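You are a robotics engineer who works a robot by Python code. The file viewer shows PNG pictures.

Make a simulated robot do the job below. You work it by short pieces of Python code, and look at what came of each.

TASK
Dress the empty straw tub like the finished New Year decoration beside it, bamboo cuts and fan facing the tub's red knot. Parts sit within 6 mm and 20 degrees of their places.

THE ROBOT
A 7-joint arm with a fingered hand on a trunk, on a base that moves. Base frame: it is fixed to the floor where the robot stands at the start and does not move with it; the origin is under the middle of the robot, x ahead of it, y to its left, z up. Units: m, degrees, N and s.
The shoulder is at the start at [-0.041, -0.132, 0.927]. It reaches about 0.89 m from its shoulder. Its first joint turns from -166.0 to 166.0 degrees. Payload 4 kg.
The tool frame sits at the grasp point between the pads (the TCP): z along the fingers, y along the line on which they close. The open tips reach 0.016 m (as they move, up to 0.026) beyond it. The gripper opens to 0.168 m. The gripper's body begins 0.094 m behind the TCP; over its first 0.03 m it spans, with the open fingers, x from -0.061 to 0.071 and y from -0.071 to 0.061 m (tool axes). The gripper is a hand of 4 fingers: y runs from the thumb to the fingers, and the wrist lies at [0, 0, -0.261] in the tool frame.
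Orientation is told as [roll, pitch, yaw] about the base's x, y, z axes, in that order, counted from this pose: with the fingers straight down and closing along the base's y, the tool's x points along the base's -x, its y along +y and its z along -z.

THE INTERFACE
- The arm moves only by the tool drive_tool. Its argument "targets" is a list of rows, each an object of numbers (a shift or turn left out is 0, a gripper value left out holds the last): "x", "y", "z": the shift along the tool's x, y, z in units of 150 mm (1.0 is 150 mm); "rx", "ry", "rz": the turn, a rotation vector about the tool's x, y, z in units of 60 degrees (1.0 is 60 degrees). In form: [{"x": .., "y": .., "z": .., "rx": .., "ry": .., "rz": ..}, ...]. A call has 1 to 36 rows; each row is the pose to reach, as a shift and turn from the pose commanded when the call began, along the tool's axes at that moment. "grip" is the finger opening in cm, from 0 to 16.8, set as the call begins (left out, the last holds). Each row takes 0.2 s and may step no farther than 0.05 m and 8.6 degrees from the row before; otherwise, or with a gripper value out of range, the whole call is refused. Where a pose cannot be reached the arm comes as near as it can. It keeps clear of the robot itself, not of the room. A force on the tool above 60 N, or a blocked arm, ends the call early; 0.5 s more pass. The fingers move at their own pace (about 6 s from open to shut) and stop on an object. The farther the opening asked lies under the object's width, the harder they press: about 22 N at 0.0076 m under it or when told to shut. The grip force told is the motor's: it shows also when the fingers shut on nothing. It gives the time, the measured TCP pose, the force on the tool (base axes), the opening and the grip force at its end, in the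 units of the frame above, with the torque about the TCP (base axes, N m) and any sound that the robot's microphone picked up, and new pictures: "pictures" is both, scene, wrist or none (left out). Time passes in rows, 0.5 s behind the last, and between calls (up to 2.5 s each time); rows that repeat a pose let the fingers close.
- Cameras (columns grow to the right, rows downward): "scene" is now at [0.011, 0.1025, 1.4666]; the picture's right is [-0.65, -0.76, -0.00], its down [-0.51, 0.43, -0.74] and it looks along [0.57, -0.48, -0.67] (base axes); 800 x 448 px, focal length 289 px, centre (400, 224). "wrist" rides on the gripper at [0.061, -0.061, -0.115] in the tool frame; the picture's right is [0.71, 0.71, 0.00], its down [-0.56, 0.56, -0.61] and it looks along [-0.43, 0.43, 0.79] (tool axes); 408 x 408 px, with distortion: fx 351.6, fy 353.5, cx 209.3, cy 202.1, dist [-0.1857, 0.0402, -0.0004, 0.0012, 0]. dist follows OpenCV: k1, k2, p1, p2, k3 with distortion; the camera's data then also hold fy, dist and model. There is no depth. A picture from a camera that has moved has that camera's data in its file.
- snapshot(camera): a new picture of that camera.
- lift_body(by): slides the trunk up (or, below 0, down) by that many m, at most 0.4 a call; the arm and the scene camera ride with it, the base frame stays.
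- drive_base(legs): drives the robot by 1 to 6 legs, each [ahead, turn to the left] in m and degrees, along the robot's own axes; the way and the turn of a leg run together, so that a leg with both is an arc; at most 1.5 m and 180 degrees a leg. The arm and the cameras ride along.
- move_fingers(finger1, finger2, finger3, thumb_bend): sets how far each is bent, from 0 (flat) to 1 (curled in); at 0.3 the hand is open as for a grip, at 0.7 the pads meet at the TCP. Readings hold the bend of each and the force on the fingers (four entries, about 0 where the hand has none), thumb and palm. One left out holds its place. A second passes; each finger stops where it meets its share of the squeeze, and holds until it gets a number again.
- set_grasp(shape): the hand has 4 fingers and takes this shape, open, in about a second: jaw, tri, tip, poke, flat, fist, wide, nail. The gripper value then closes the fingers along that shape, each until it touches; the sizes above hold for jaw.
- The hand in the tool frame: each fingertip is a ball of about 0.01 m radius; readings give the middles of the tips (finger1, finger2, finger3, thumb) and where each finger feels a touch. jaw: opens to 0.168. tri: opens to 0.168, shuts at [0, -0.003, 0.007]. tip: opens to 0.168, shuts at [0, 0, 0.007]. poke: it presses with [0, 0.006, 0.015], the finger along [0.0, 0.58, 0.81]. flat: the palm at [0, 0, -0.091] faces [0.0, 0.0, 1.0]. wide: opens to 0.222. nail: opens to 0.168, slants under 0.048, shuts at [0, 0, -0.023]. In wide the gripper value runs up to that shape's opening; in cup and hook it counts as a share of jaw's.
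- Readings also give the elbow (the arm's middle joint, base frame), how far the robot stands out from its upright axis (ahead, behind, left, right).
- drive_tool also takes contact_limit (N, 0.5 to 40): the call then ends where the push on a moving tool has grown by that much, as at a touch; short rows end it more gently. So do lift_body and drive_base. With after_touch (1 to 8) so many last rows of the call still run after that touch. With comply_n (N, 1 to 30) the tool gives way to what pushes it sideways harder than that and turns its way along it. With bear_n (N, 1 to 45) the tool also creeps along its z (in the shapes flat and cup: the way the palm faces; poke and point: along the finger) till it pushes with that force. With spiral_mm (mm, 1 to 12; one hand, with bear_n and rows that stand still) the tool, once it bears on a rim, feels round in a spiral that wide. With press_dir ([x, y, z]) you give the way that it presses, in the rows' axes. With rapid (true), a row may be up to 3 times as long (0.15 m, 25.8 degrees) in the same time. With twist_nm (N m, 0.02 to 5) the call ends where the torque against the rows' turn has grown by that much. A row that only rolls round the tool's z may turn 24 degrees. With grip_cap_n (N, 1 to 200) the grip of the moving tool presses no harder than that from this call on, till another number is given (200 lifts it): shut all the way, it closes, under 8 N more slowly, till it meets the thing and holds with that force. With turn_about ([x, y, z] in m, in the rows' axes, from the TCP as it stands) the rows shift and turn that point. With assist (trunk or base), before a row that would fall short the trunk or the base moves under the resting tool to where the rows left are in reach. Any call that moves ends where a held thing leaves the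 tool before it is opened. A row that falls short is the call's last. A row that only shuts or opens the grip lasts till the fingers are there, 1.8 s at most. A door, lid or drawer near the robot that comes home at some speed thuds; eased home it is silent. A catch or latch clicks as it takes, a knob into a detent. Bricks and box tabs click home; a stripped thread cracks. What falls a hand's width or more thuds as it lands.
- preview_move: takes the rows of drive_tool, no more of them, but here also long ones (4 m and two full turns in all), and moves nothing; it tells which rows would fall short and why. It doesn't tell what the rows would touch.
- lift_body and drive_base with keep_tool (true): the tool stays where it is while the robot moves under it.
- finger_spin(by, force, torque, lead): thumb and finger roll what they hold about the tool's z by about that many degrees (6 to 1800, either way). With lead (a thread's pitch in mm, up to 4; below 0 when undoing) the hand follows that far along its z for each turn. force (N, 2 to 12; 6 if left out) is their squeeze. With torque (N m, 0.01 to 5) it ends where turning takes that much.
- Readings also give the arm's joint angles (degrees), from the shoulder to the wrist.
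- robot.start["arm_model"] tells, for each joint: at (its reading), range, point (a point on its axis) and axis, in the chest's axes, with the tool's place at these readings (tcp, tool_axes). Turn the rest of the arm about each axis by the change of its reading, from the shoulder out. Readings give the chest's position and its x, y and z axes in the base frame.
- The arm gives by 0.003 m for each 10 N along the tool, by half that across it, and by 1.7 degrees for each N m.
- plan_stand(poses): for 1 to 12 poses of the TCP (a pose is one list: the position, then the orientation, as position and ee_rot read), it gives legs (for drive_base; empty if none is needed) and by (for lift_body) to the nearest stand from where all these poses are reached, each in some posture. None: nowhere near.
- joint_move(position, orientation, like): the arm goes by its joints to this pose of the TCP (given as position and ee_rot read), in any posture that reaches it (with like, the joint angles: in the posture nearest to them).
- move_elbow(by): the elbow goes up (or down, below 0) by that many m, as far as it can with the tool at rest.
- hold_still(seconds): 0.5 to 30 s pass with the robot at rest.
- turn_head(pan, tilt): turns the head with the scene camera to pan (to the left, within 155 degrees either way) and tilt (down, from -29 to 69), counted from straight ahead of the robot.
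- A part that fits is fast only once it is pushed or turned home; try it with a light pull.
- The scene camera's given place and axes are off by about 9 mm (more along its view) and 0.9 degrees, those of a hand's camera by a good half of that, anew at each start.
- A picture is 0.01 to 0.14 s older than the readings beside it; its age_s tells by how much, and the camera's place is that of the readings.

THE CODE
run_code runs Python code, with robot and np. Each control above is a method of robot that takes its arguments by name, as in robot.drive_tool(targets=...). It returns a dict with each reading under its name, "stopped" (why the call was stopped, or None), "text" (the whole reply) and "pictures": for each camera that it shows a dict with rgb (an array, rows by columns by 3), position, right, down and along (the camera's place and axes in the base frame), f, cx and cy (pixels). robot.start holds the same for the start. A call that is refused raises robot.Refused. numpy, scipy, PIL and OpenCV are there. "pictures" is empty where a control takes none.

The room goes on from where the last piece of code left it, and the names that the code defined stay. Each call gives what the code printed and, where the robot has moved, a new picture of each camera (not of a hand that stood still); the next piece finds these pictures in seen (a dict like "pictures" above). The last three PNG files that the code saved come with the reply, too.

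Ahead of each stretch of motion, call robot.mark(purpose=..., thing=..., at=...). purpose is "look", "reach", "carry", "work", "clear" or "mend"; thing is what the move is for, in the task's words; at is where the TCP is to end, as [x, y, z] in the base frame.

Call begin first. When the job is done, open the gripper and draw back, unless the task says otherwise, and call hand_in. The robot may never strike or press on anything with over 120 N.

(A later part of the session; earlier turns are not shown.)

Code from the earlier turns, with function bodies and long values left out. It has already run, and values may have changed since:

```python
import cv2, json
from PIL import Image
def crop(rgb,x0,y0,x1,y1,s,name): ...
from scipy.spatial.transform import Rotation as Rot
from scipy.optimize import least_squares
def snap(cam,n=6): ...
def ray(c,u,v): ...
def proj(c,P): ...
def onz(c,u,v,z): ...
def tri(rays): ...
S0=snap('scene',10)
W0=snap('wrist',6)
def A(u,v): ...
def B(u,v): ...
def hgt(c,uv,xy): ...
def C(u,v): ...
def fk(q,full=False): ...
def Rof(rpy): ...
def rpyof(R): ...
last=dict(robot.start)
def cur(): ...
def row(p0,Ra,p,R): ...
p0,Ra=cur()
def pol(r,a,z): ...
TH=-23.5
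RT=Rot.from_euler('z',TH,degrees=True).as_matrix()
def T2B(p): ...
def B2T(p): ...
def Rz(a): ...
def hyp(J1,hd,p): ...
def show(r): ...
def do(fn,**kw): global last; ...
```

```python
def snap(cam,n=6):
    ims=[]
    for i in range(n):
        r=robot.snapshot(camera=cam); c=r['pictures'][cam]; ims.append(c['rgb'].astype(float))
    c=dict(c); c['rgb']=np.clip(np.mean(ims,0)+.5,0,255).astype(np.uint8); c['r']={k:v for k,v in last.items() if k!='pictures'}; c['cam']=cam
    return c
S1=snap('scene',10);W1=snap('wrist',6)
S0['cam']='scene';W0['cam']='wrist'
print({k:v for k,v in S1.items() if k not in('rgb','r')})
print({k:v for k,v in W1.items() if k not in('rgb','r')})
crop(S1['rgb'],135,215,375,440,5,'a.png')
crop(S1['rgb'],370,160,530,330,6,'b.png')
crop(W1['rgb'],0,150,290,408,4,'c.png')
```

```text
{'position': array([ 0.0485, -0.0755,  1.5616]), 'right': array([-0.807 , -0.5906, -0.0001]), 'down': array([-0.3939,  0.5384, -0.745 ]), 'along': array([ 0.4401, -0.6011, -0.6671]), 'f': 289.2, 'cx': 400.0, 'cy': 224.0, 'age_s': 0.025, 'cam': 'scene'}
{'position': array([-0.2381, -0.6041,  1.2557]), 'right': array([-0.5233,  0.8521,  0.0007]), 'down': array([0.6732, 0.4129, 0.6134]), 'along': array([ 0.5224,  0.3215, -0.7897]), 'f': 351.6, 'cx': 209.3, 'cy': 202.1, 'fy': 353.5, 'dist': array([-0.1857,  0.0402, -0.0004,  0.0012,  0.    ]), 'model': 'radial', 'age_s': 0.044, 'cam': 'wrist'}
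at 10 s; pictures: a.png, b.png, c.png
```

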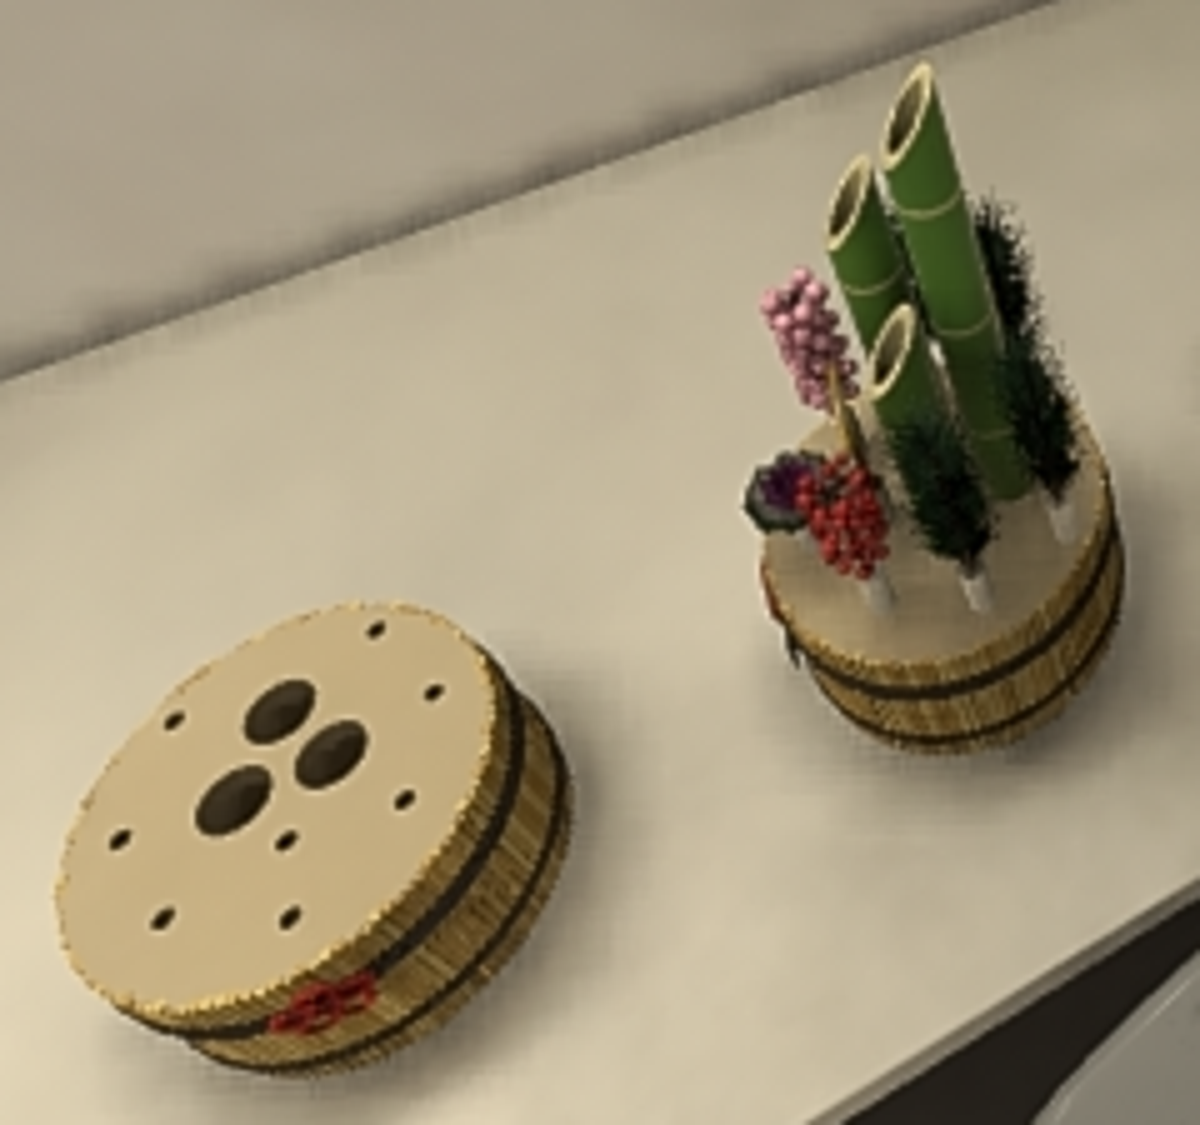

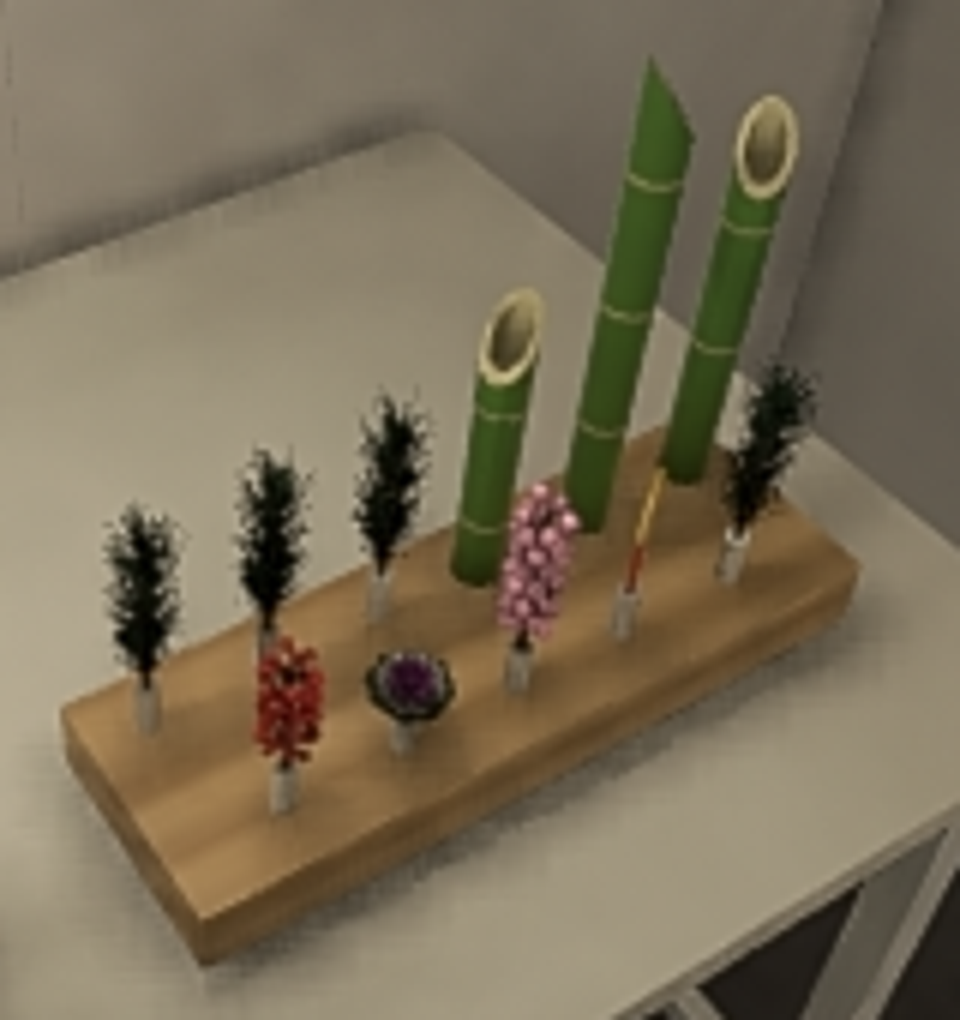

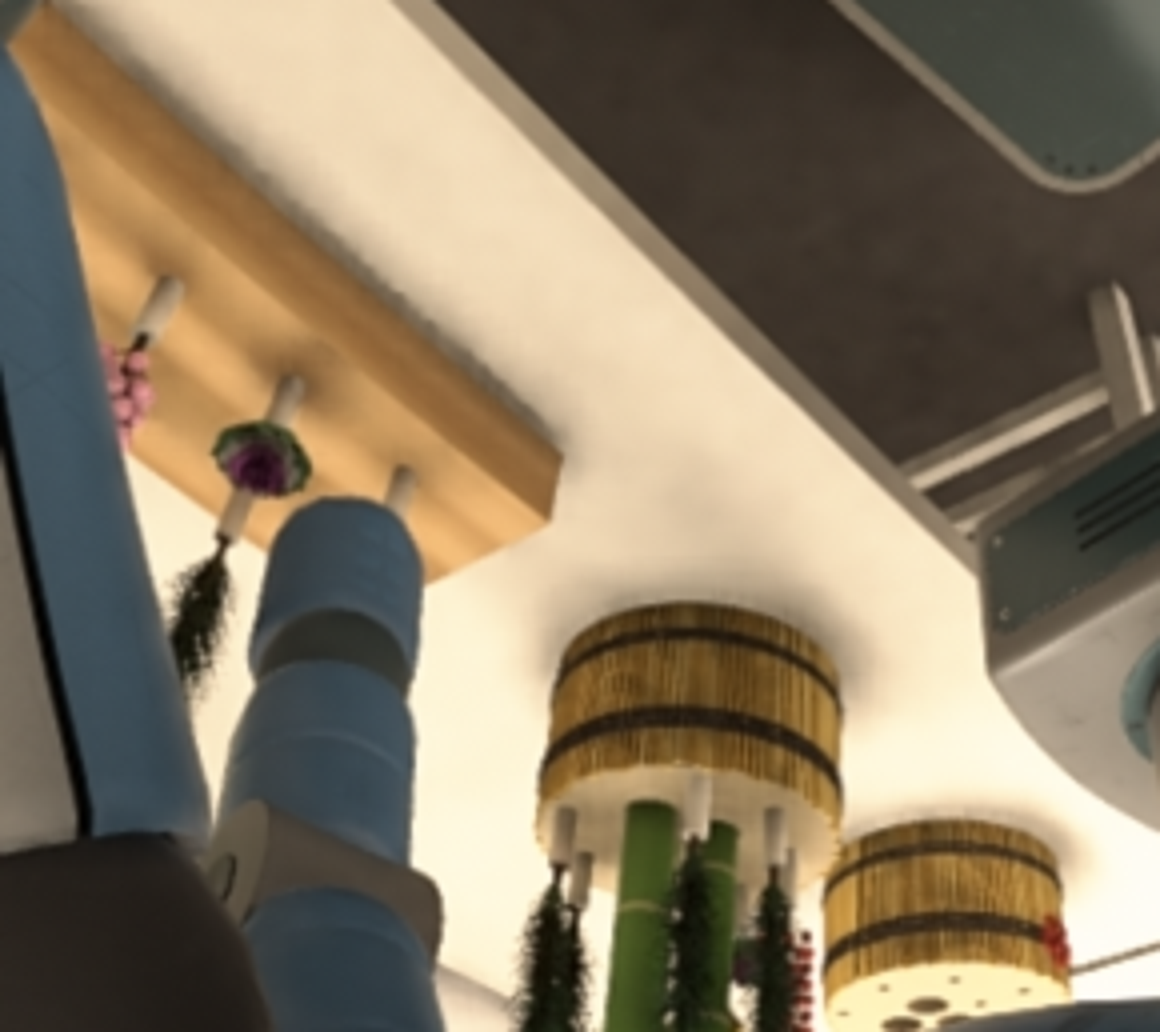

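```python
def RT_yaw(psi): return Rof([0,0,psi+TH])      # tool vertical, yaw in table frame
def ik(pT,R,j1,qi=None):
    cp=np.array(last['chest position']);ca=np.array(last['chest axes'])
    p=ca@(T2B(pT)-cp);Rc=ca@R
    def res(x):
        q=np.r_[j1,x[0],x[1],x[2],0,x[3],x[4]];a,b=fk(q)
        return np.r_[(a-p)*10,Rot.from_matrix(b.T@Rc).as_rotvec()]
    s=least_squares(res,[-50,10,80,90,0] if qi is None else qi)
    x=s.x;return np.r_[j1,x[0],x[1],x[2],0,x[3],x[4]],s.cost
pT=(0.39,-0.48,1.07)
q,cst=ik(pT,RT_yaw(-45),118);print(q,cst)
r=do('joint_move',position=T2B(pT).tolist(),orientation=[0,0,-45+TH],like=q.tolist())
S2=snap('scene');W2=snap('wrist')
crop(W2['rgb'],0,0,408,408,3,'a.png')
```

```text
[118.     -77.099    5.8738  97.05     0.      77.0833 -75.8408] 1.5142167304035096e-10
stop: None | t 12.0 | T [ 0.3888 -0.4809  1.0702] rot [-0.1, 0.1, -68.7] | F [0.0, -0.1, -0.3] M [-0.02, 0.03, 0.02] | gap 0.1679 gf 0.0 ff [0.0, 0.0, 0.0, 0.0, 0.0, 0.0] | q [113.8, -72.5, 3.5, 99.6, 0.3, 77.0, -76.2] | base [0.0149, -0.1711, -13.6] chest z 1.1021
at 12 s; pictures: scene, wrist, a.png
```

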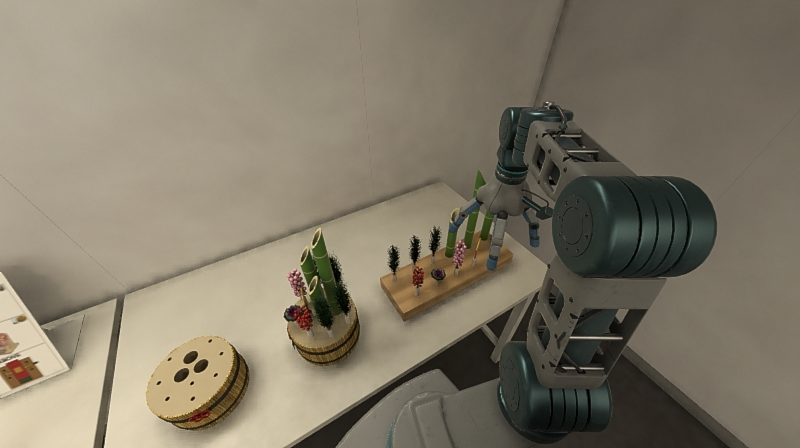

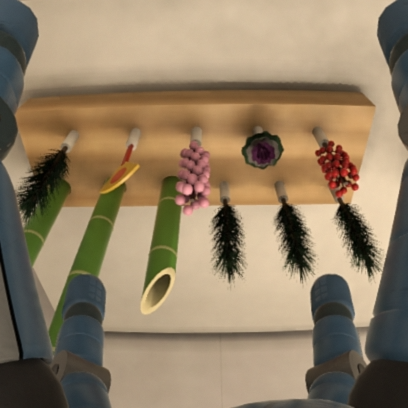

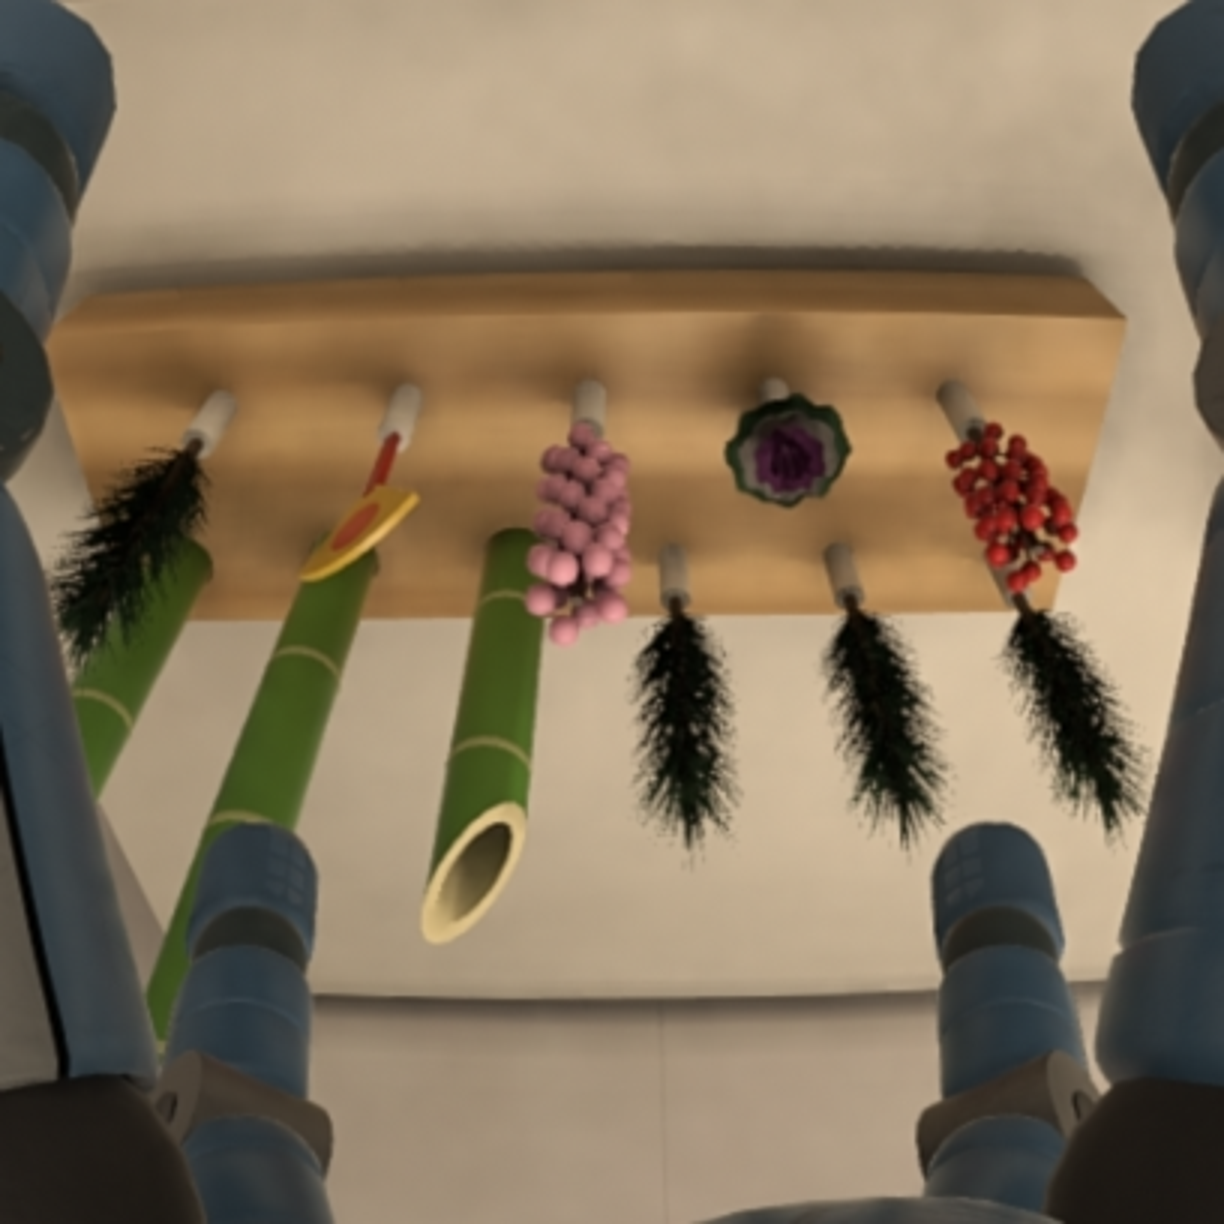

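```python
def camR(c): return np.array([c['right'],c['down'],c['along']]).T
for W in (W0,W1,W2):
    r=W['r'] if 'position' in W['r'] else robot.start
    R=Rof(r['ee_rot']);print(R.T@(W['position']-np.array(r['position'])),Rot.from_matrix(R.T@camR(W)).as_rotvec(degrees=True))
def zoom(c,x0,y0,x1,y1,s,name,pts=None,grid=10):
    im=np.array(Image.fromarray(c['rgb'][y0:y1,x0:x1]).resize(((x1-x0)*s,(y1-y0)*s),Image.BICUBIC))
    if grid:
        for x in range(-(-x0//grid)*grid,x1,grid):
            X=int((x-x0+.5)*s);cv2.line(im,(X,0),(X,8),(0,255,255),1);cv2.putText(im,str(x),(X-12,20),0,.38,(0,255,255),1)
        for y in range(-(-y0//grid)*grid,y1,grid):
            Y=int((y-y0+.5)*s);cv2.line(im,(0,Y),(8,Y),(0,255,255),1);cv2.putText(im,str(y),(10,Y+4),0,.38,(0,255,255),1)
    if pts is not None:
        for u,v in np.reshape(pts,(-1,2)): cv2.circle(im,(int(round((u-x0+.5)*s)),int(round((v-y0+.5)*s))),2,(0,255,255),-1)
    if name: Image.fromarray(im).save(name)
    return im
zoom(W2,50,115,220,210,8,'a.png')
zoom(W2,205,80,385,215,7,'b.png')
zoom(S2,440,90,580,280,6,'c.png')
```

```text
[ 0.0623 -0.059  -0.1167] [-35.8027 -14.8773  43.2977]
[ 0.0603 -0.0598 -0.1148] [-35.8567 -14.8248  43.3755]
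[ 0.0612 -0.059  -0.1154] [-35.915  -14.9565  43.4276]
at 12 s; pictures: a.png, b.png, c.png
```

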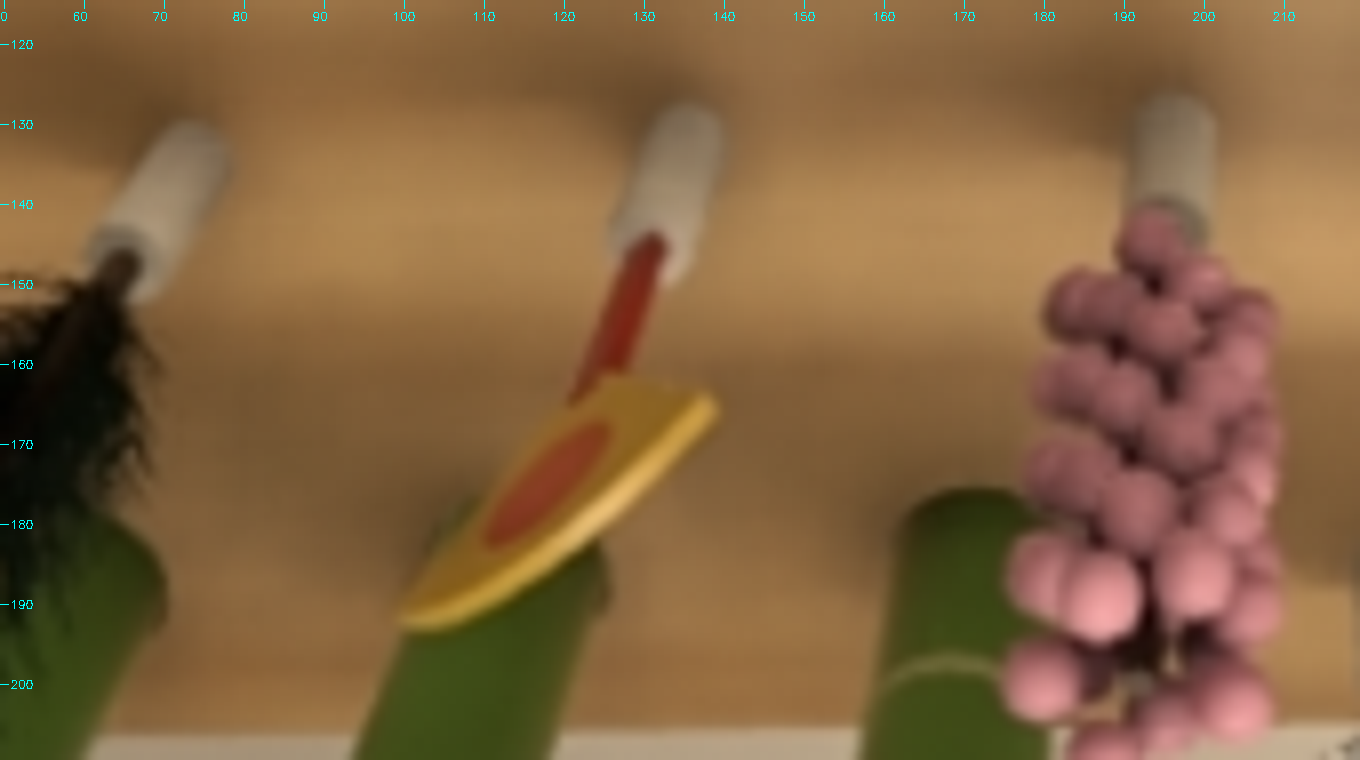

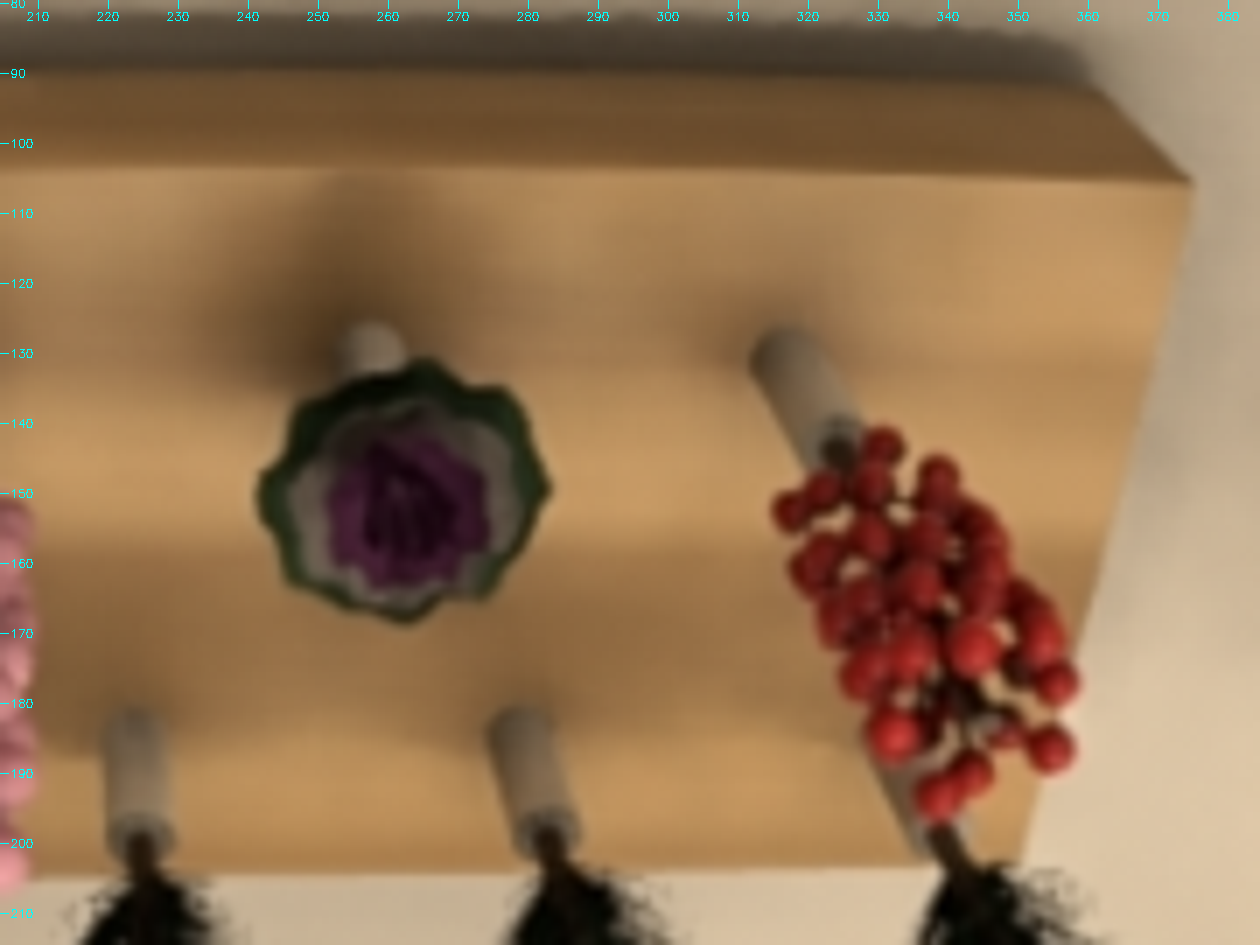

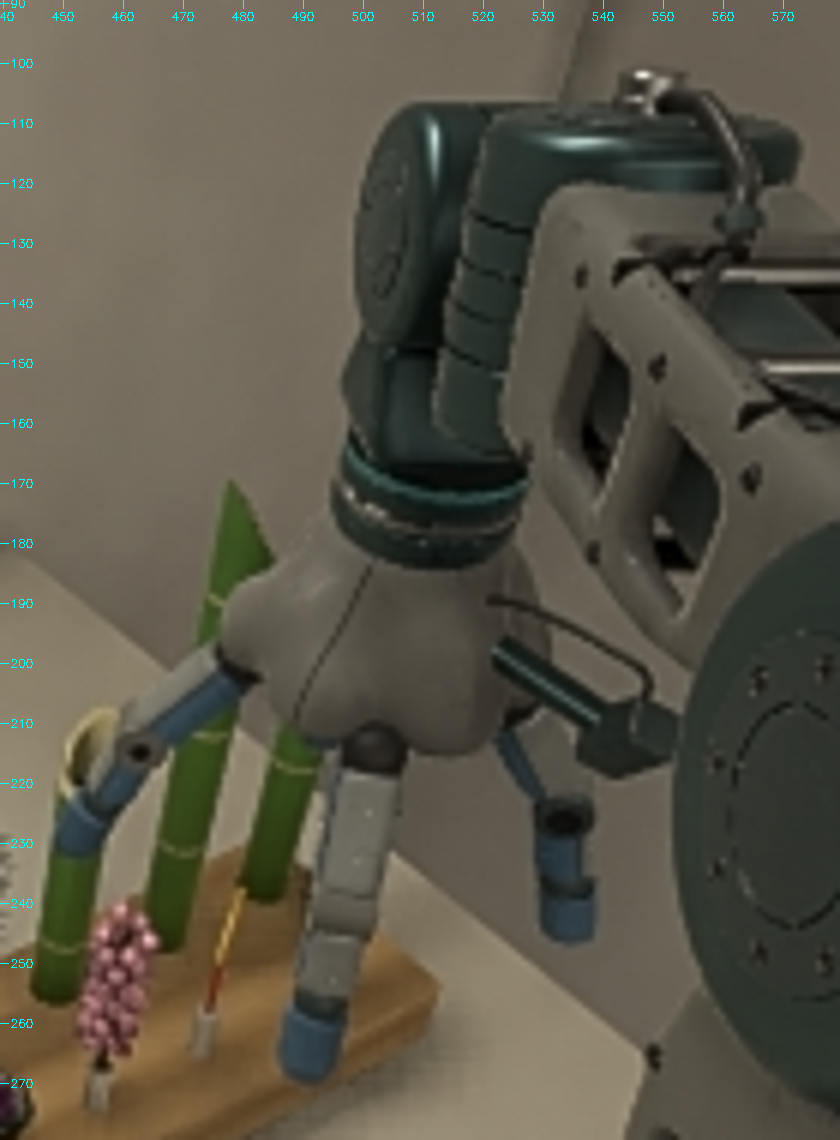

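```python
VIEWS=dict(S0=S0,S1=S1,W0=W0,W1=W1,W2=W2)
OBS=[]
def ob(view,d,f=lambda u,v:(u,v),sig=0.5):
    for n,uv in d.items(): OBS.append((view,n,np.array(f(*uv),float),sig))
def blob(c,u,v,rad):
    g=c['rgb'].astype(float).mean(2); y,x=np.mgrid[:g.shape[0],:g.shape[1]]
    for it in range(3):
        d=np.hypot(x-u,y-v); bg=np.median(g[(d>rad)&(d<rad+1.5)]); w=np.clip(bg-g-0.08*bg,0,0.45*bg)*(d<=rad)
        u,v=(w*x).sum()/w.sum(),(w*y).sum()/w.sum()
    return u,v
ob('S0',dict(h1=(331,615),h2=(376,667),h3=(351,737),h4=(260,799),h5=(163,779),h6=(132,720),h7=(174,650),hf=(257,747)),lambda u,v:blob(S0,*A(u,v),3),0.15)
A1=lambda u,v:(135+u/5-.5,215+v/5-.5);B1=lambda u,v:(370+u/6-.5,160+v/6-.5);C1=lambda u,v:(u/4-.5,150+v/4-.5)
ob('S1',dict(h1=(376,629),h2=(433,692),h3=(404,799),h4=(289,917),h5=(163,919),h6=(120,839),h7=(174,720),hf=(286,840)),lambda u,v:blob(S1,*A1(u,v),3.5),0.15)
ob('S0',dict(c1=(113,695),c2=(238,886),c3=(960,705),c2b=(228,945),kale=(478,703),t_p4=(824,650),t_fan=(706,673),t_plum=(588,705),t_berry=(337,765),t_p1=(204,678),t_p3=(445,625)),B,0.6)
ob('S1',dict(c1=(61,712),c2=(204,920),c3=(860,567),c2b=(204,967),kale=(410,683),t_p4=(738,536),t_fan=(628,594),t_plum=(520,649),t_berry=(284,770),t_p1=(146,686),t_p3=(381,574)),B1,0.6)
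ob('W1',dict(c2=(552,521),c2b=(562,458),kale=(261,460),t_plum=(144,335),t_p3=(227,535),b_plum=(171,286),b_kale=(293,385),b_berry=(404,474)),C1,0.6)
ob('W1',dict(h2=(897,988),h3=(953,980),h4=(1023,991),hf=(979,1003),h1=(843,1014)),C1,0.5)
ob('W2',dict(c2=(375,105.5),c2b=(361.5,92),c1=(350,203),t_p4=(65.2,147.5),t_fan=(131,145.5),t_plum=(195,144.8),t_berry=(324.2,143.3),t_p3=(224.5,200),t_p2=(282.6,199.2),t_p1=(338.8,198.5),b_plum=(196.5,130.7),b_kale=(257.5,130.3),b_berry=(316.7,130.8),b_p4=(73.2,134.2),b_fan=(135,132),b_p3=(223.7,184.3),b_p2=(278.7,184),kale=(262.3,150)),sig=0.5)
def corr(c,x):
    R=camR(c);u,s,vt=np.linalg.svd(R);R=u@vt
    d=dict(c);d['position']=np.array(c['position'])+R@x[:3];R=R@Rot.from_rotvec(x[3:6]).as_matrix()
    d['right'],d['down'],d['along']=R.T;return d
CAL={'scene':np.zeros(6),'wrist':np.zeros(6)};PTS={};VE={}
def grp(n):
    if n[0]=='h': return 0
    if n.startswith('b_') or n.startswith('r_') or n in('c1','c2','c3','c4'): return 1
    if n.startswith('t_'): return 2
def BA(verbose=True):
    global ZS
    names=sorted({o[1] for o in OBS});vs=sorted({o[0] for o in OBS});Z0=[0.86,0.805,0.835]
    P0=[]
    for n in names:
        o=[o for o in OBS if o[1]==n][-1]
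        P0.append(T2B(PTS[n]) if n in PTS else onz(VIEWS[o[0]],*o[2],Z0[grp(n)] if grp(n) is not None else 0.85))
    nv=len(vs)
    idx={v:([names.index(o[1]) for o in OBS if o[0]==v],np.array([o[2] for o in OBS if o[0]==v]),np.array([o[3] for o in OBS if o[0]==v])) for v in vs}
    def res(x,split=False):
        cal={'scene':x[:6],'wrist':x[6:12]};Z=x[12:15];ve=x[15:15+6*nv].reshape(-1,6);P=x[15+6*nv:].reshape(-1,3)
        out=[]
        for i,v in enumerate(vs):
            c=corr(VIEWS[v],cal[VIEWS[v]['cam']]+ve[i]);I,uv,sg=idx[v]
            out.append(((proj(c,P[I])-uv)/sg[:,None]).ravel())
        if split: return out
        out+=[x[:3]/.006,x[3:6]/.01,x[6:9]/.0035,x[9:12]/.006,(ve/np.array([.0003]*3+[.0006]*3)).ravel()]
        out.append(np.array([(P[i,2]-Z[grp(n)])/.0002 for i,n in enumerate(names) if grp(n) is not None]))
        return np.concatenate(out)
    s=least_squares(res,np.r_[CAL['scene'],CAL['wrist'],Z0,np.zeros(6*nv),np.ravel(P0)],x_scale=.001,loss='soft_l1',f_scale=2)
    x=s.x;CAL['scene']=x[:6];CAL['wrist']=x[6:12];ZS=x[12:15];P=x[15+6*nv:].reshape(-1,3)
    sd=np.sqrt(np.diag(np.linalg.inv(s.jac.T@s.jac)))
    for i,n in enumerate(names): PTS[n]=B2T(P[i])
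    for i,v in enumerate(vs): VE[v]=x[15+6*i:21+6*i]
    print('cal',CAL,'sd',sd[:12],'Z',ZS,sd[12:15]);print({v:round(float(np.sqrt(np.mean(r**2))),2) for v,r in zip(vs,res(x,True))})
    if verbose:
        for i,n in enumerate(names): print(n,PTS[n],sd[15+6*nv+3*i:18+6*nv+3*i])
def cc(c): return corr(c,CAL[c['cam']])
BA()
```

```text
cal {'scene': array([-0.0003,  0.003 ,  0.0016, -0.0109, -0.0069,  0.0037]), 'wrist': array([ 0.0001,  0.0002, -0.0012,  0.0035,  0.0032,  0.0002])} sd [0.0037 0.0041 0.0034 0.0038 0.0033 0.0035 0.0027 0.0025 0.0027 0.0027
 0.0037 0.0034] Z [0.8588 0.7966 0.8307] [0.0044 0.0039 0.004 ]
{'S0': 0.53, 'S1': 0.41, 'W1': 11.88, 'W2': 0.35}
b_berry [ 0.4941 -0.3458  0.7966] [0.0024 0.0023 0.0039]
b_fan [ 0.4952 -0.5704  0.7966] [0.0018 0.0019 0.0039]
b_kale [ 0.4943 -0.42    0.7966] [0.0022 0.0021 0.0039]
b_p2 [ 0.5738 -0.3849  0.7966] [0.0026 0.0024 0.0039]
b_p3 [ 0.5741 -0.4597  0.7966] [0.0024 0.0022 0.0039]
b_p4 [ 0.4958 -0.6503  0.7966] [0.0017 0.0019 0.0039]
b_plum [ 0.4948 -0.4946  0.7966] [0.002  0.0019 0.0039]
c1 [ 0.6068 -0.2756  0.7966] [0.0029 0.0027 0.0039]
c2 [ 0.458  -0.2775  0.7966] [0.0025 0.0025 0.0039]
c2b [ 0.4575 -0.2784  0.7525] [0.0025 0.0025 0.0042]
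c3 [ 0.4612 -0.7237  0.7966] [0.0024 0.0033 0.0039]
h1 [0.6065 0.1974 0.8588] [0.0046 0.0038 0.0044]
h2 [0.5575 0.1759 0.8588] [0.0044 0.0037 0.0044]
h3 [0.5109 0.1927 0.8588] [0.0043 0.0037 0.0044]
h4 [0.4825 0.2405 0.8588] [0.0044 0.0037 0.0044]
h5 [0.5101 0.2885 0.8588] [0.0047 0.0039 0.0044]
h6 [0.557  0.3056 0.8588] [0.0049 0.004  0.0044]
h7 [0.6059 0.285  0.8588] [0.005  0.004  0.0044]
hf [0.5186 0.2407 0.8588] [0.0045 0.0038 0.0044]
kale [ 0.4929 -0.421   0.8482] [0.0024 0.0022 0.0042]
t_berry [ 0.4931 -0.3455  0.8306] [0.0025 0.0024 0.004 ]
t_fan [ 0.4954 -0.5692  0.8307] [0.0019 0.002  0.004 ]
t_p1 [ 0.5731 -0.3105  0.8307] [0.0028 0.0026 0.004 ]
t_p2 [ 0.5737 -0.3853  0.8307] [0.0027 0.0024 0.004 ]
t_p3 [ 0.5743 -0.4588  0.8307] [0.0025 0.0023 0.004 ]
t_p4 [ 0.4959 -0.6492  0.8306] [0.0018 0.002  0.004 ]
t_plum [ 0.4953 -0.4953  0.8306] [0.0021 0.002  0.004 ]
at 12 s; pictures: none, as the robot has not moved
```

```python
def resid(view):
    for v,n,uv,s in OBS:
        if v==view: print(n,proj(cc(VIEWS[v]),T2B(PTS[n]))-uv)
resid('W1')
from scipy.interpolate import splprep,splev
from scipy.ndimage import gaussian_filter1d
from scipy.spatial.transform import Slerp
CMD=[np.array(pT,float),RT_yaw(-45)]   # commanded pose: table-frame position, base-frame rotation
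def plan(wps,step=0.04,dang=8.0,blend=0.02,ease=True):
    # wps: list of (table xyz, yaw or matrix); corners rounded, ends eased
    P=[CMD[0]]+[np.array(w[0],float) for w in wps];Rs=[CMD[1]]
    for w in wps: Rs.append(Rs[-1] if w[1] is None else RT_yaw(w[1]) if np.isscalar(w[1]) else w[1])
    L=[max(np.linalg.norm(P[i+1]-P[i]),np.degrees(Rot.from_matrix(Rs[i].T@Rs[i+1]).magnitude())*step/dang,1e-5) for i in range(len(wps))]
    S=np.r_[0,np.cumsum(L)];N=1500;s=np.linspace(0,S[-1],N)
    X=np.stack([np.interp(s,S,np.array(P)[:,k]) for k in range(3)],1)
    if len(wps)>1 and blend>0:
        pad=np.r_[2*X[0]-X[:0:-1],X,2*X[-1]-X[-2::-1]];X=gaussian_filter1d(pad,blend/S[-1]*N,axis=0)[N-1:2*N-1]
    for n in range(1,200):
        w=np.ones(n)
        if ease: w=np.minimum(1,np.minimum(np.arange(1,n+1),np.arange(n,0,-1))/3.0)
        if w.sum()*step>=S[-1]: break
    u=np.minimum(np.cumsum(w)/w.sum()*S[-1],S[-1]);sl=Slerp(S,Rot.from_matrix(Rs))
    return [(np.array([np.interp(a,s,X[:,k]) for k in range(3)]),sl(a).as_matrix()) for a in u]
def rows(poses): return [row(T2B(CMD[0]),CMD[1],T2B(p),R) for p,R in poses]
def run(poses,check=True,**kw):
    assert len(poses)<=36,len(poses)
    rw=rows(poses)
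    if check:
        t=robot.preview_move(targets=rw)['text']
        assert t.startswith('every row'),t
    r=do('drive_tool',targets=rw,**kw)
    if r['stopped'] or 'bear_n' in kw or 'comply_n' in kw: CMD[0],CMD[1]=B2T(r['position']),Rof(r['ee_rot']);print('   (cmd reset from reading)')
    else: CMD[0],CMD[1]=poses[-1]
    print('   cmd',CMD[0],'err',B2T(r['position'])-CMD[0]);return r
r=run(plan([((0.485,-0.425,1.01),-45),((0.494,-0.42,0.935),-45)],step=0.015),grip=7.5)
W3=snap('wrist');S3=snap('scene')
print(last['fingertips'],last['bend'])
zoom(W3,0,0,408,408,3,'a.png',grid=20);zoom(S3,370,130,530,330,5,'b.png')
```

```text
c2 [-0.3176  0.465 ]
c2b [ 0.1054 -0.1902]
kale [0.2234 0.9896]
t_plum [-0.104   0.4495]
t_p3 [-29.7586 -20.4643]
b_plum [ 0.4006 -0.0193]
b_kale [ 0.2627 -0.0085]
b_berry [ 0.4057 -0.0458]
h2 [-3.1779 -0.0004]
h3 [ 0.3532 -0.0526]
h4 [ 0.3747 -0.0147]
hf [0.3453 0.064 ]
h1 [ 0.1999 -0.296 ]
stop: None | t 15.6 | T [ 0.4937 -0.4201  0.9335] rot [0.0, 0.2, -68.6] | F [0.4, -0.6, 0.2] M [-0.01, -0.04, 0.0] | gap 0.0756 gf 0.0 ff [0.1, 0.1, 0.0, 0.1, 0.1, 0.0] | q [104.6, -77.5, 21.3, 104.2, -0.1, 54.6, -61.8] | base [0.0149, -0.1711, -13.6] chest z 1.1009
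   extra: {"joints allow a turn about the tool's z of": [230.0, -110.0]}
   cmd [ 0.494 -0.42   0.935] err [-0.0003 -0.0001 -0.0015]
[[0.0472, 0.0004, 0.0073], [0.0002, 0.0458, 0.0055], [-0.0461, -0.0003, 0.0061], [-0.0003, -0.0472, 0.0061]] [0.52, 0.52, 0.52, 0.52]
at 16 s; pictures: scene, wrist, a.png, b.png
```

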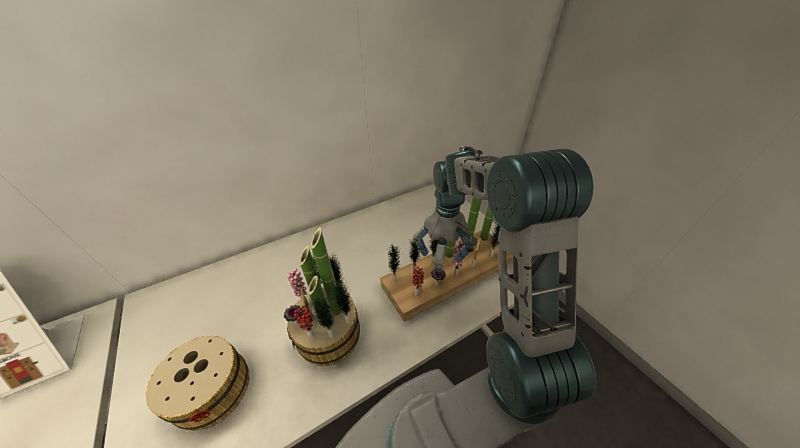

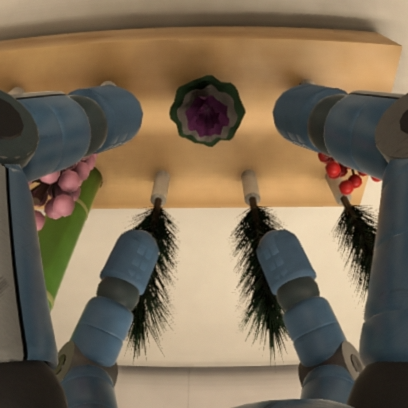

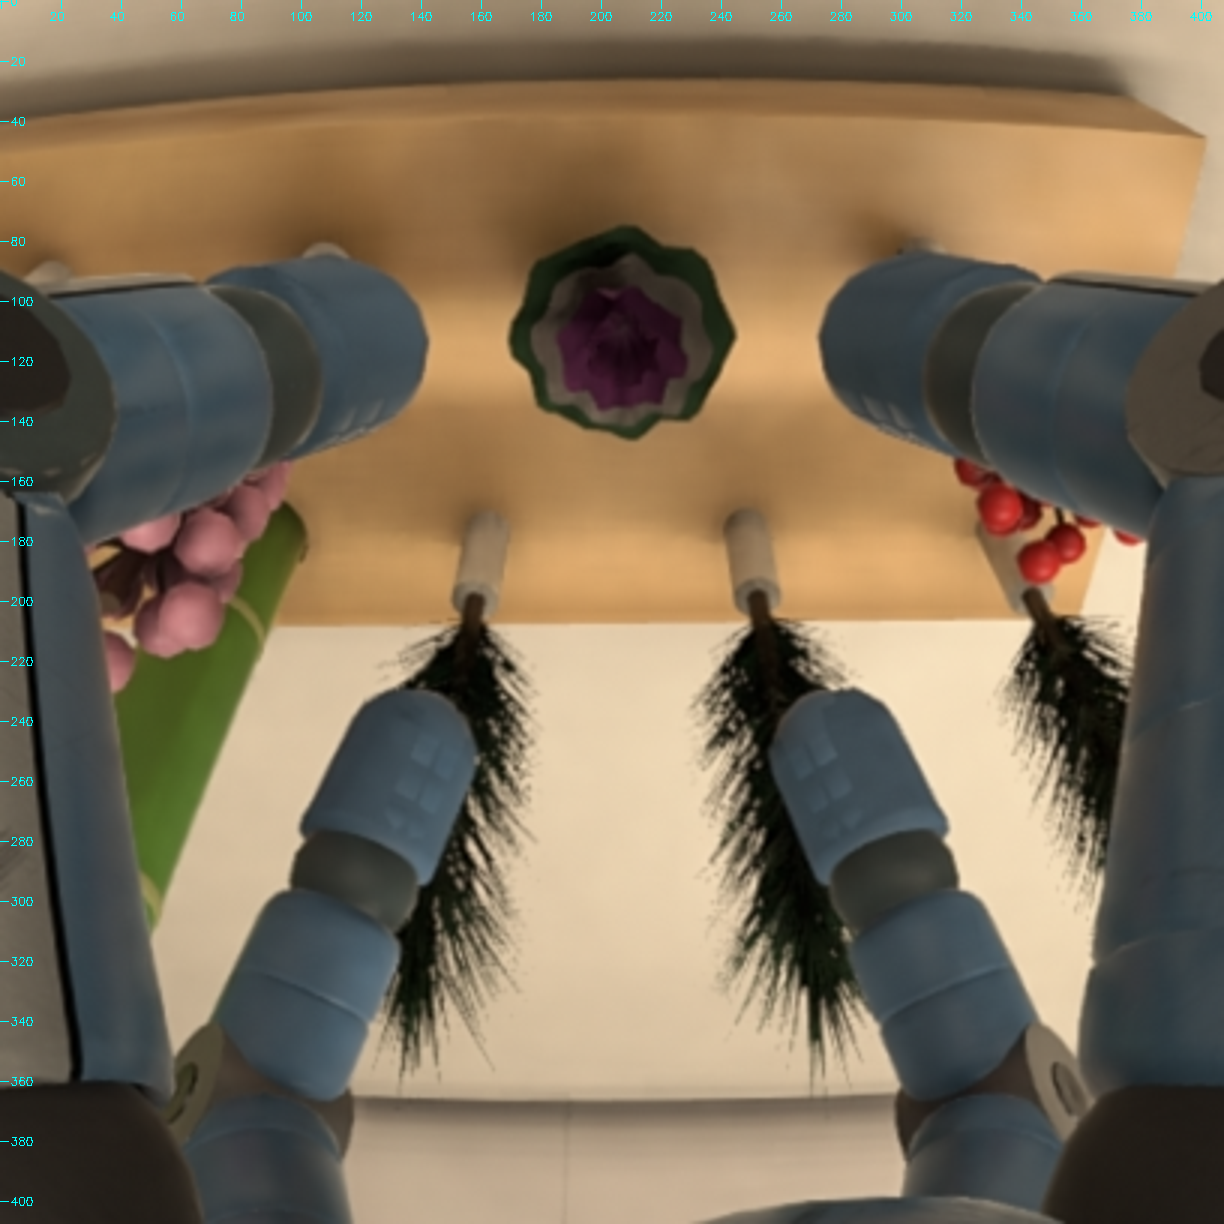

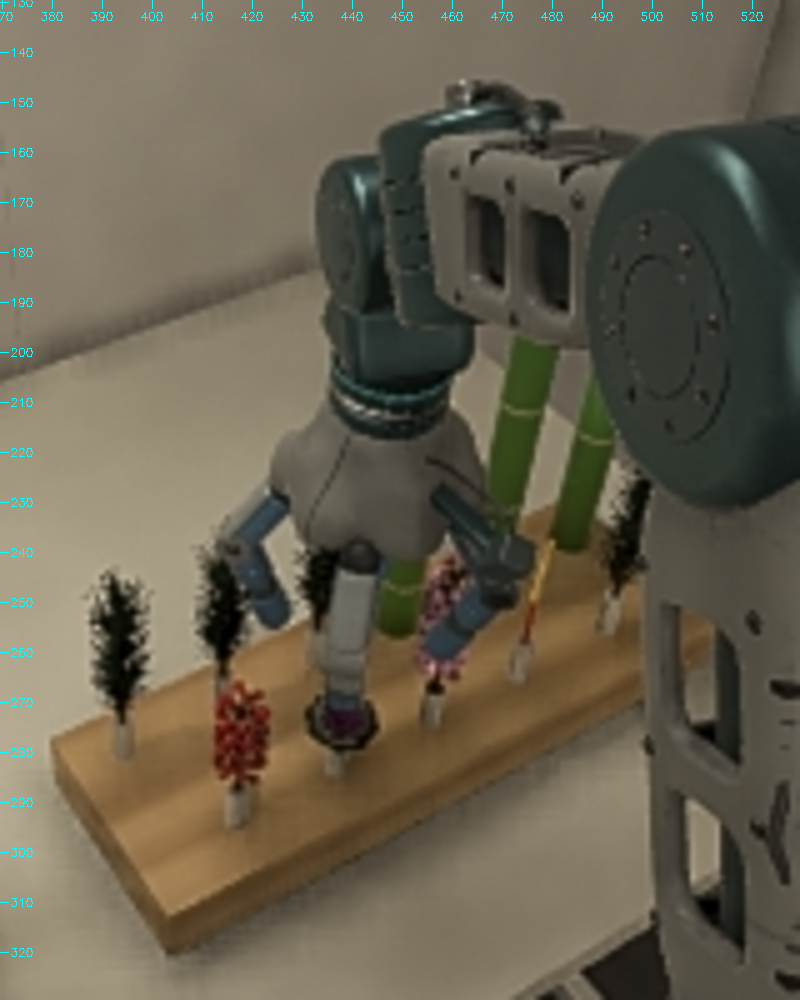

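```python
OBS[:]=[o for o in OBS if not(o[0]=='W1' and o[1] in('t_p3','h2'))]
ob('W1',dict(t_p2=(227,535)),C1,0.6)
VIEWS['W3']=W3
Z3=lambda u,v:(u/3-.5,v/3-.5)
ob('W3',dict(c2=(1206,135),c2b=(1131,96),c1=(1082,616),kale=(621,333),t_p3=(476,598),t_p2=(757,596),t_p1=(1031,596),b_p3=(488,527),b_p2=(745,525)),Z3,0.5)
BA()
def tool_of(c):
    r=c['r'] if 'position' in c['r'] else robot.start
    return np.array(r['position']),Rof(r['ee_rot'])
WS=[W0,W1,W2,W3]
def handeye():
    ps=[];Rs=[]
    for W in WS:
        p,R=tool_of(W);ps.append(R.T@(W['position']-p));Rs.append(R.T@camR(W))
    return np.mean(ps,0),Rot.from_matrix(Rs).mean().as_matrix(),np.std(ps,0)
def camtool(cal=True):
    p,R,_=handeye();c=dict(W0);c['position']=p;c['right'],c['down'],c['along']=R.T
    return cc(c) if cal else c
def tcp_from(W):
    p,R,_=handeye();Rt=Rot.from_matrix(camR(W)).as_matrix()@R.T;return B2T(W['position']-Rt@p),Rt
print(handeye());print(tcp_from(W3)[0],tcp_from(W2)[0])
CT=camtool()
def sphere_pts(c,P,rad,n=24):
    d=P-c['position'];D=np.linalg.norm(d);d/=D;a=np.cross(d,[.3,.5,.8]);a/=np.linalg.norm(a);b=np.cross(d,a)
    t=np.linspace(0,2*np.pi,n,endpoint=False);r2=rad/np.sqrt(1-(rad/D)**2)
    return proj(c,P+r2*(np.outer(np.cos(t),a)+np.outer(np.sin(t),b)))
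pts=np.vstack([sphere_pts(CT,np.array(P),0.0093) for P in [(0.0468,0,0.0066),(0,0.0468,0.0066),(-0.0468,0,0.0066),(0,-0.0468,0.0066)]])
zoom(W3,60,60,360,300,4,'a.png',pts)
def onplane(c,u,v,n,dd):
    o,d=ray(c,u,v);n=np.array(n,float);return o+d*(dd-o@n)/(d@n)
print('knuckle',onplane(CT,*Z3(1068,1090),(1,0,0),0.011),onplane(CT,*Z3(182,1093),(0,-1,0),0.011),'open',onplane(CT,*Z3(1080,1108),(1,0,0),0.011))
```

```text
cal {'scene': array([-0.0007,  0.004 ,  0.0011, -0.0108, -0.0076,  0.0031]), 'wrist': array([-0.0013,  0.0004, -0.0013,  0.0044,  0.0058, -0.0011])} sd [0.0033 0.004  0.0032 0.0038 0.0032 0.0031 0.0024 0.0024 0.0027 0.002
 0.0025 0.0032] Z [0.8577 0.7961 0.8283] [0.0039 0.0035 0.0035]
{'S0': 0.54, 'S1': 0.38, 'W1': 0.47, 'W2': 0.29, 'W3': 0.25}
b_berry [ 0.4938 -0.3457  0.7961] [0.002  0.0022 0.0035]
b_fan [ 0.4953 -0.5707  0.7961] [0.0016 0.0018 0.0035]
b_kale [ 0.4941 -0.4199  0.7961] [0.0018 0.002  0.0035]
b_p2 [ 0.5734 -0.385   0.7961] [0.002  0.0021 0.0035]
b_p3 [ 0.5739 -0.4596  0.7961] [0.0018 0.002  0.0035]
b_p4 [ 0.4961 -0.6506  0.7961] [0.0016 0.0018 0.0035]
b_plum [ 0.4948 -0.4947  0.7961] [0.0017 0.0019 0.0035]
c1 [ 0.6068 -0.2744  0.7961] [0.0023 0.0024 0.0035]
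c2 [ 0.4577 -0.2772  0.796 ] [0.002  0.0022 0.0035]
c2b [ 0.4577 -0.2777  0.7509] [0.002  0.0022 0.0037]
c3 [ 0.4612 -0.7228  0.7961] [0.0022 0.0032 0.0035]
h1 [0.6062 0.1989 0.8577] [0.004  0.0033 0.0039]
h2 [0.5574 0.1773 0.8577] [0.0038 0.0032 0.0039]
h3 [0.5105 0.1941 0.8577] [0.0038 0.0032 0.0039]
h4 [0.4821 0.2419 0.8577] [0.0039 0.0032 0.0039]
h5 [0.5097 0.2899 0.8577] [0.0041 0.0033 0.0039]
h6 [0.5566 0.307  0.8577] [0.0043 0.0034 0.0039]
h7 [0.6056 0.2866 0.8576] [0.0043 0.0035 0.0039]
hf [0.5182 0.2421 0.8576] [0.0039 0.0033 0.0039]
kale [ 0.4931 -0.4208  0.847 ] [0.0018 0.002  0.0037]
t_berry [ 0.4938 -0.3449  0.8283] [0.002  0.0022 0.0035]
t_fan [ 0.4966 -0.57    0.8283] [0.0017 0.0019 0.0035]
t_p1 [ 0.5745 -0.3094  0.8284] [0.0022 0.0023 0.0035]
t_p2 [ 0.5747 -0.3848  0.8283] [0.0021 0.0022 0.0035]
t_p3 [ 0.5755 -0.4597  0.8283] [0.0019 0.0021 0.0035]
t_p4 [ 0.4972 -0.6503  0.8283] [0.0016 0.0019 0.0035]
t_plum [ 0.4964 -0.4954  0.8283] [0.0018 0.0019 0.0035]
(array([ 0.0616, -0.0595, -0.1159]), array([[ 0.7065, -0.5583, -0.4349],
       [ 0.7077,  0.5578,  0.4335],
       [ 0.0006, -0.6141,  0.7892]]), array([0.0009, 0.0006, 0.0009]))
[ 0.4926 -0.4201  0.9345] [ 0.3896 -0.4808  1.0697]
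knuckle [ 0.011   0.0723 -0.0535] [-0.0714 -0.011  -0.0544] open [ 0.011   0.0748 -0.0554]
at 16 s; pictures: a.png
```

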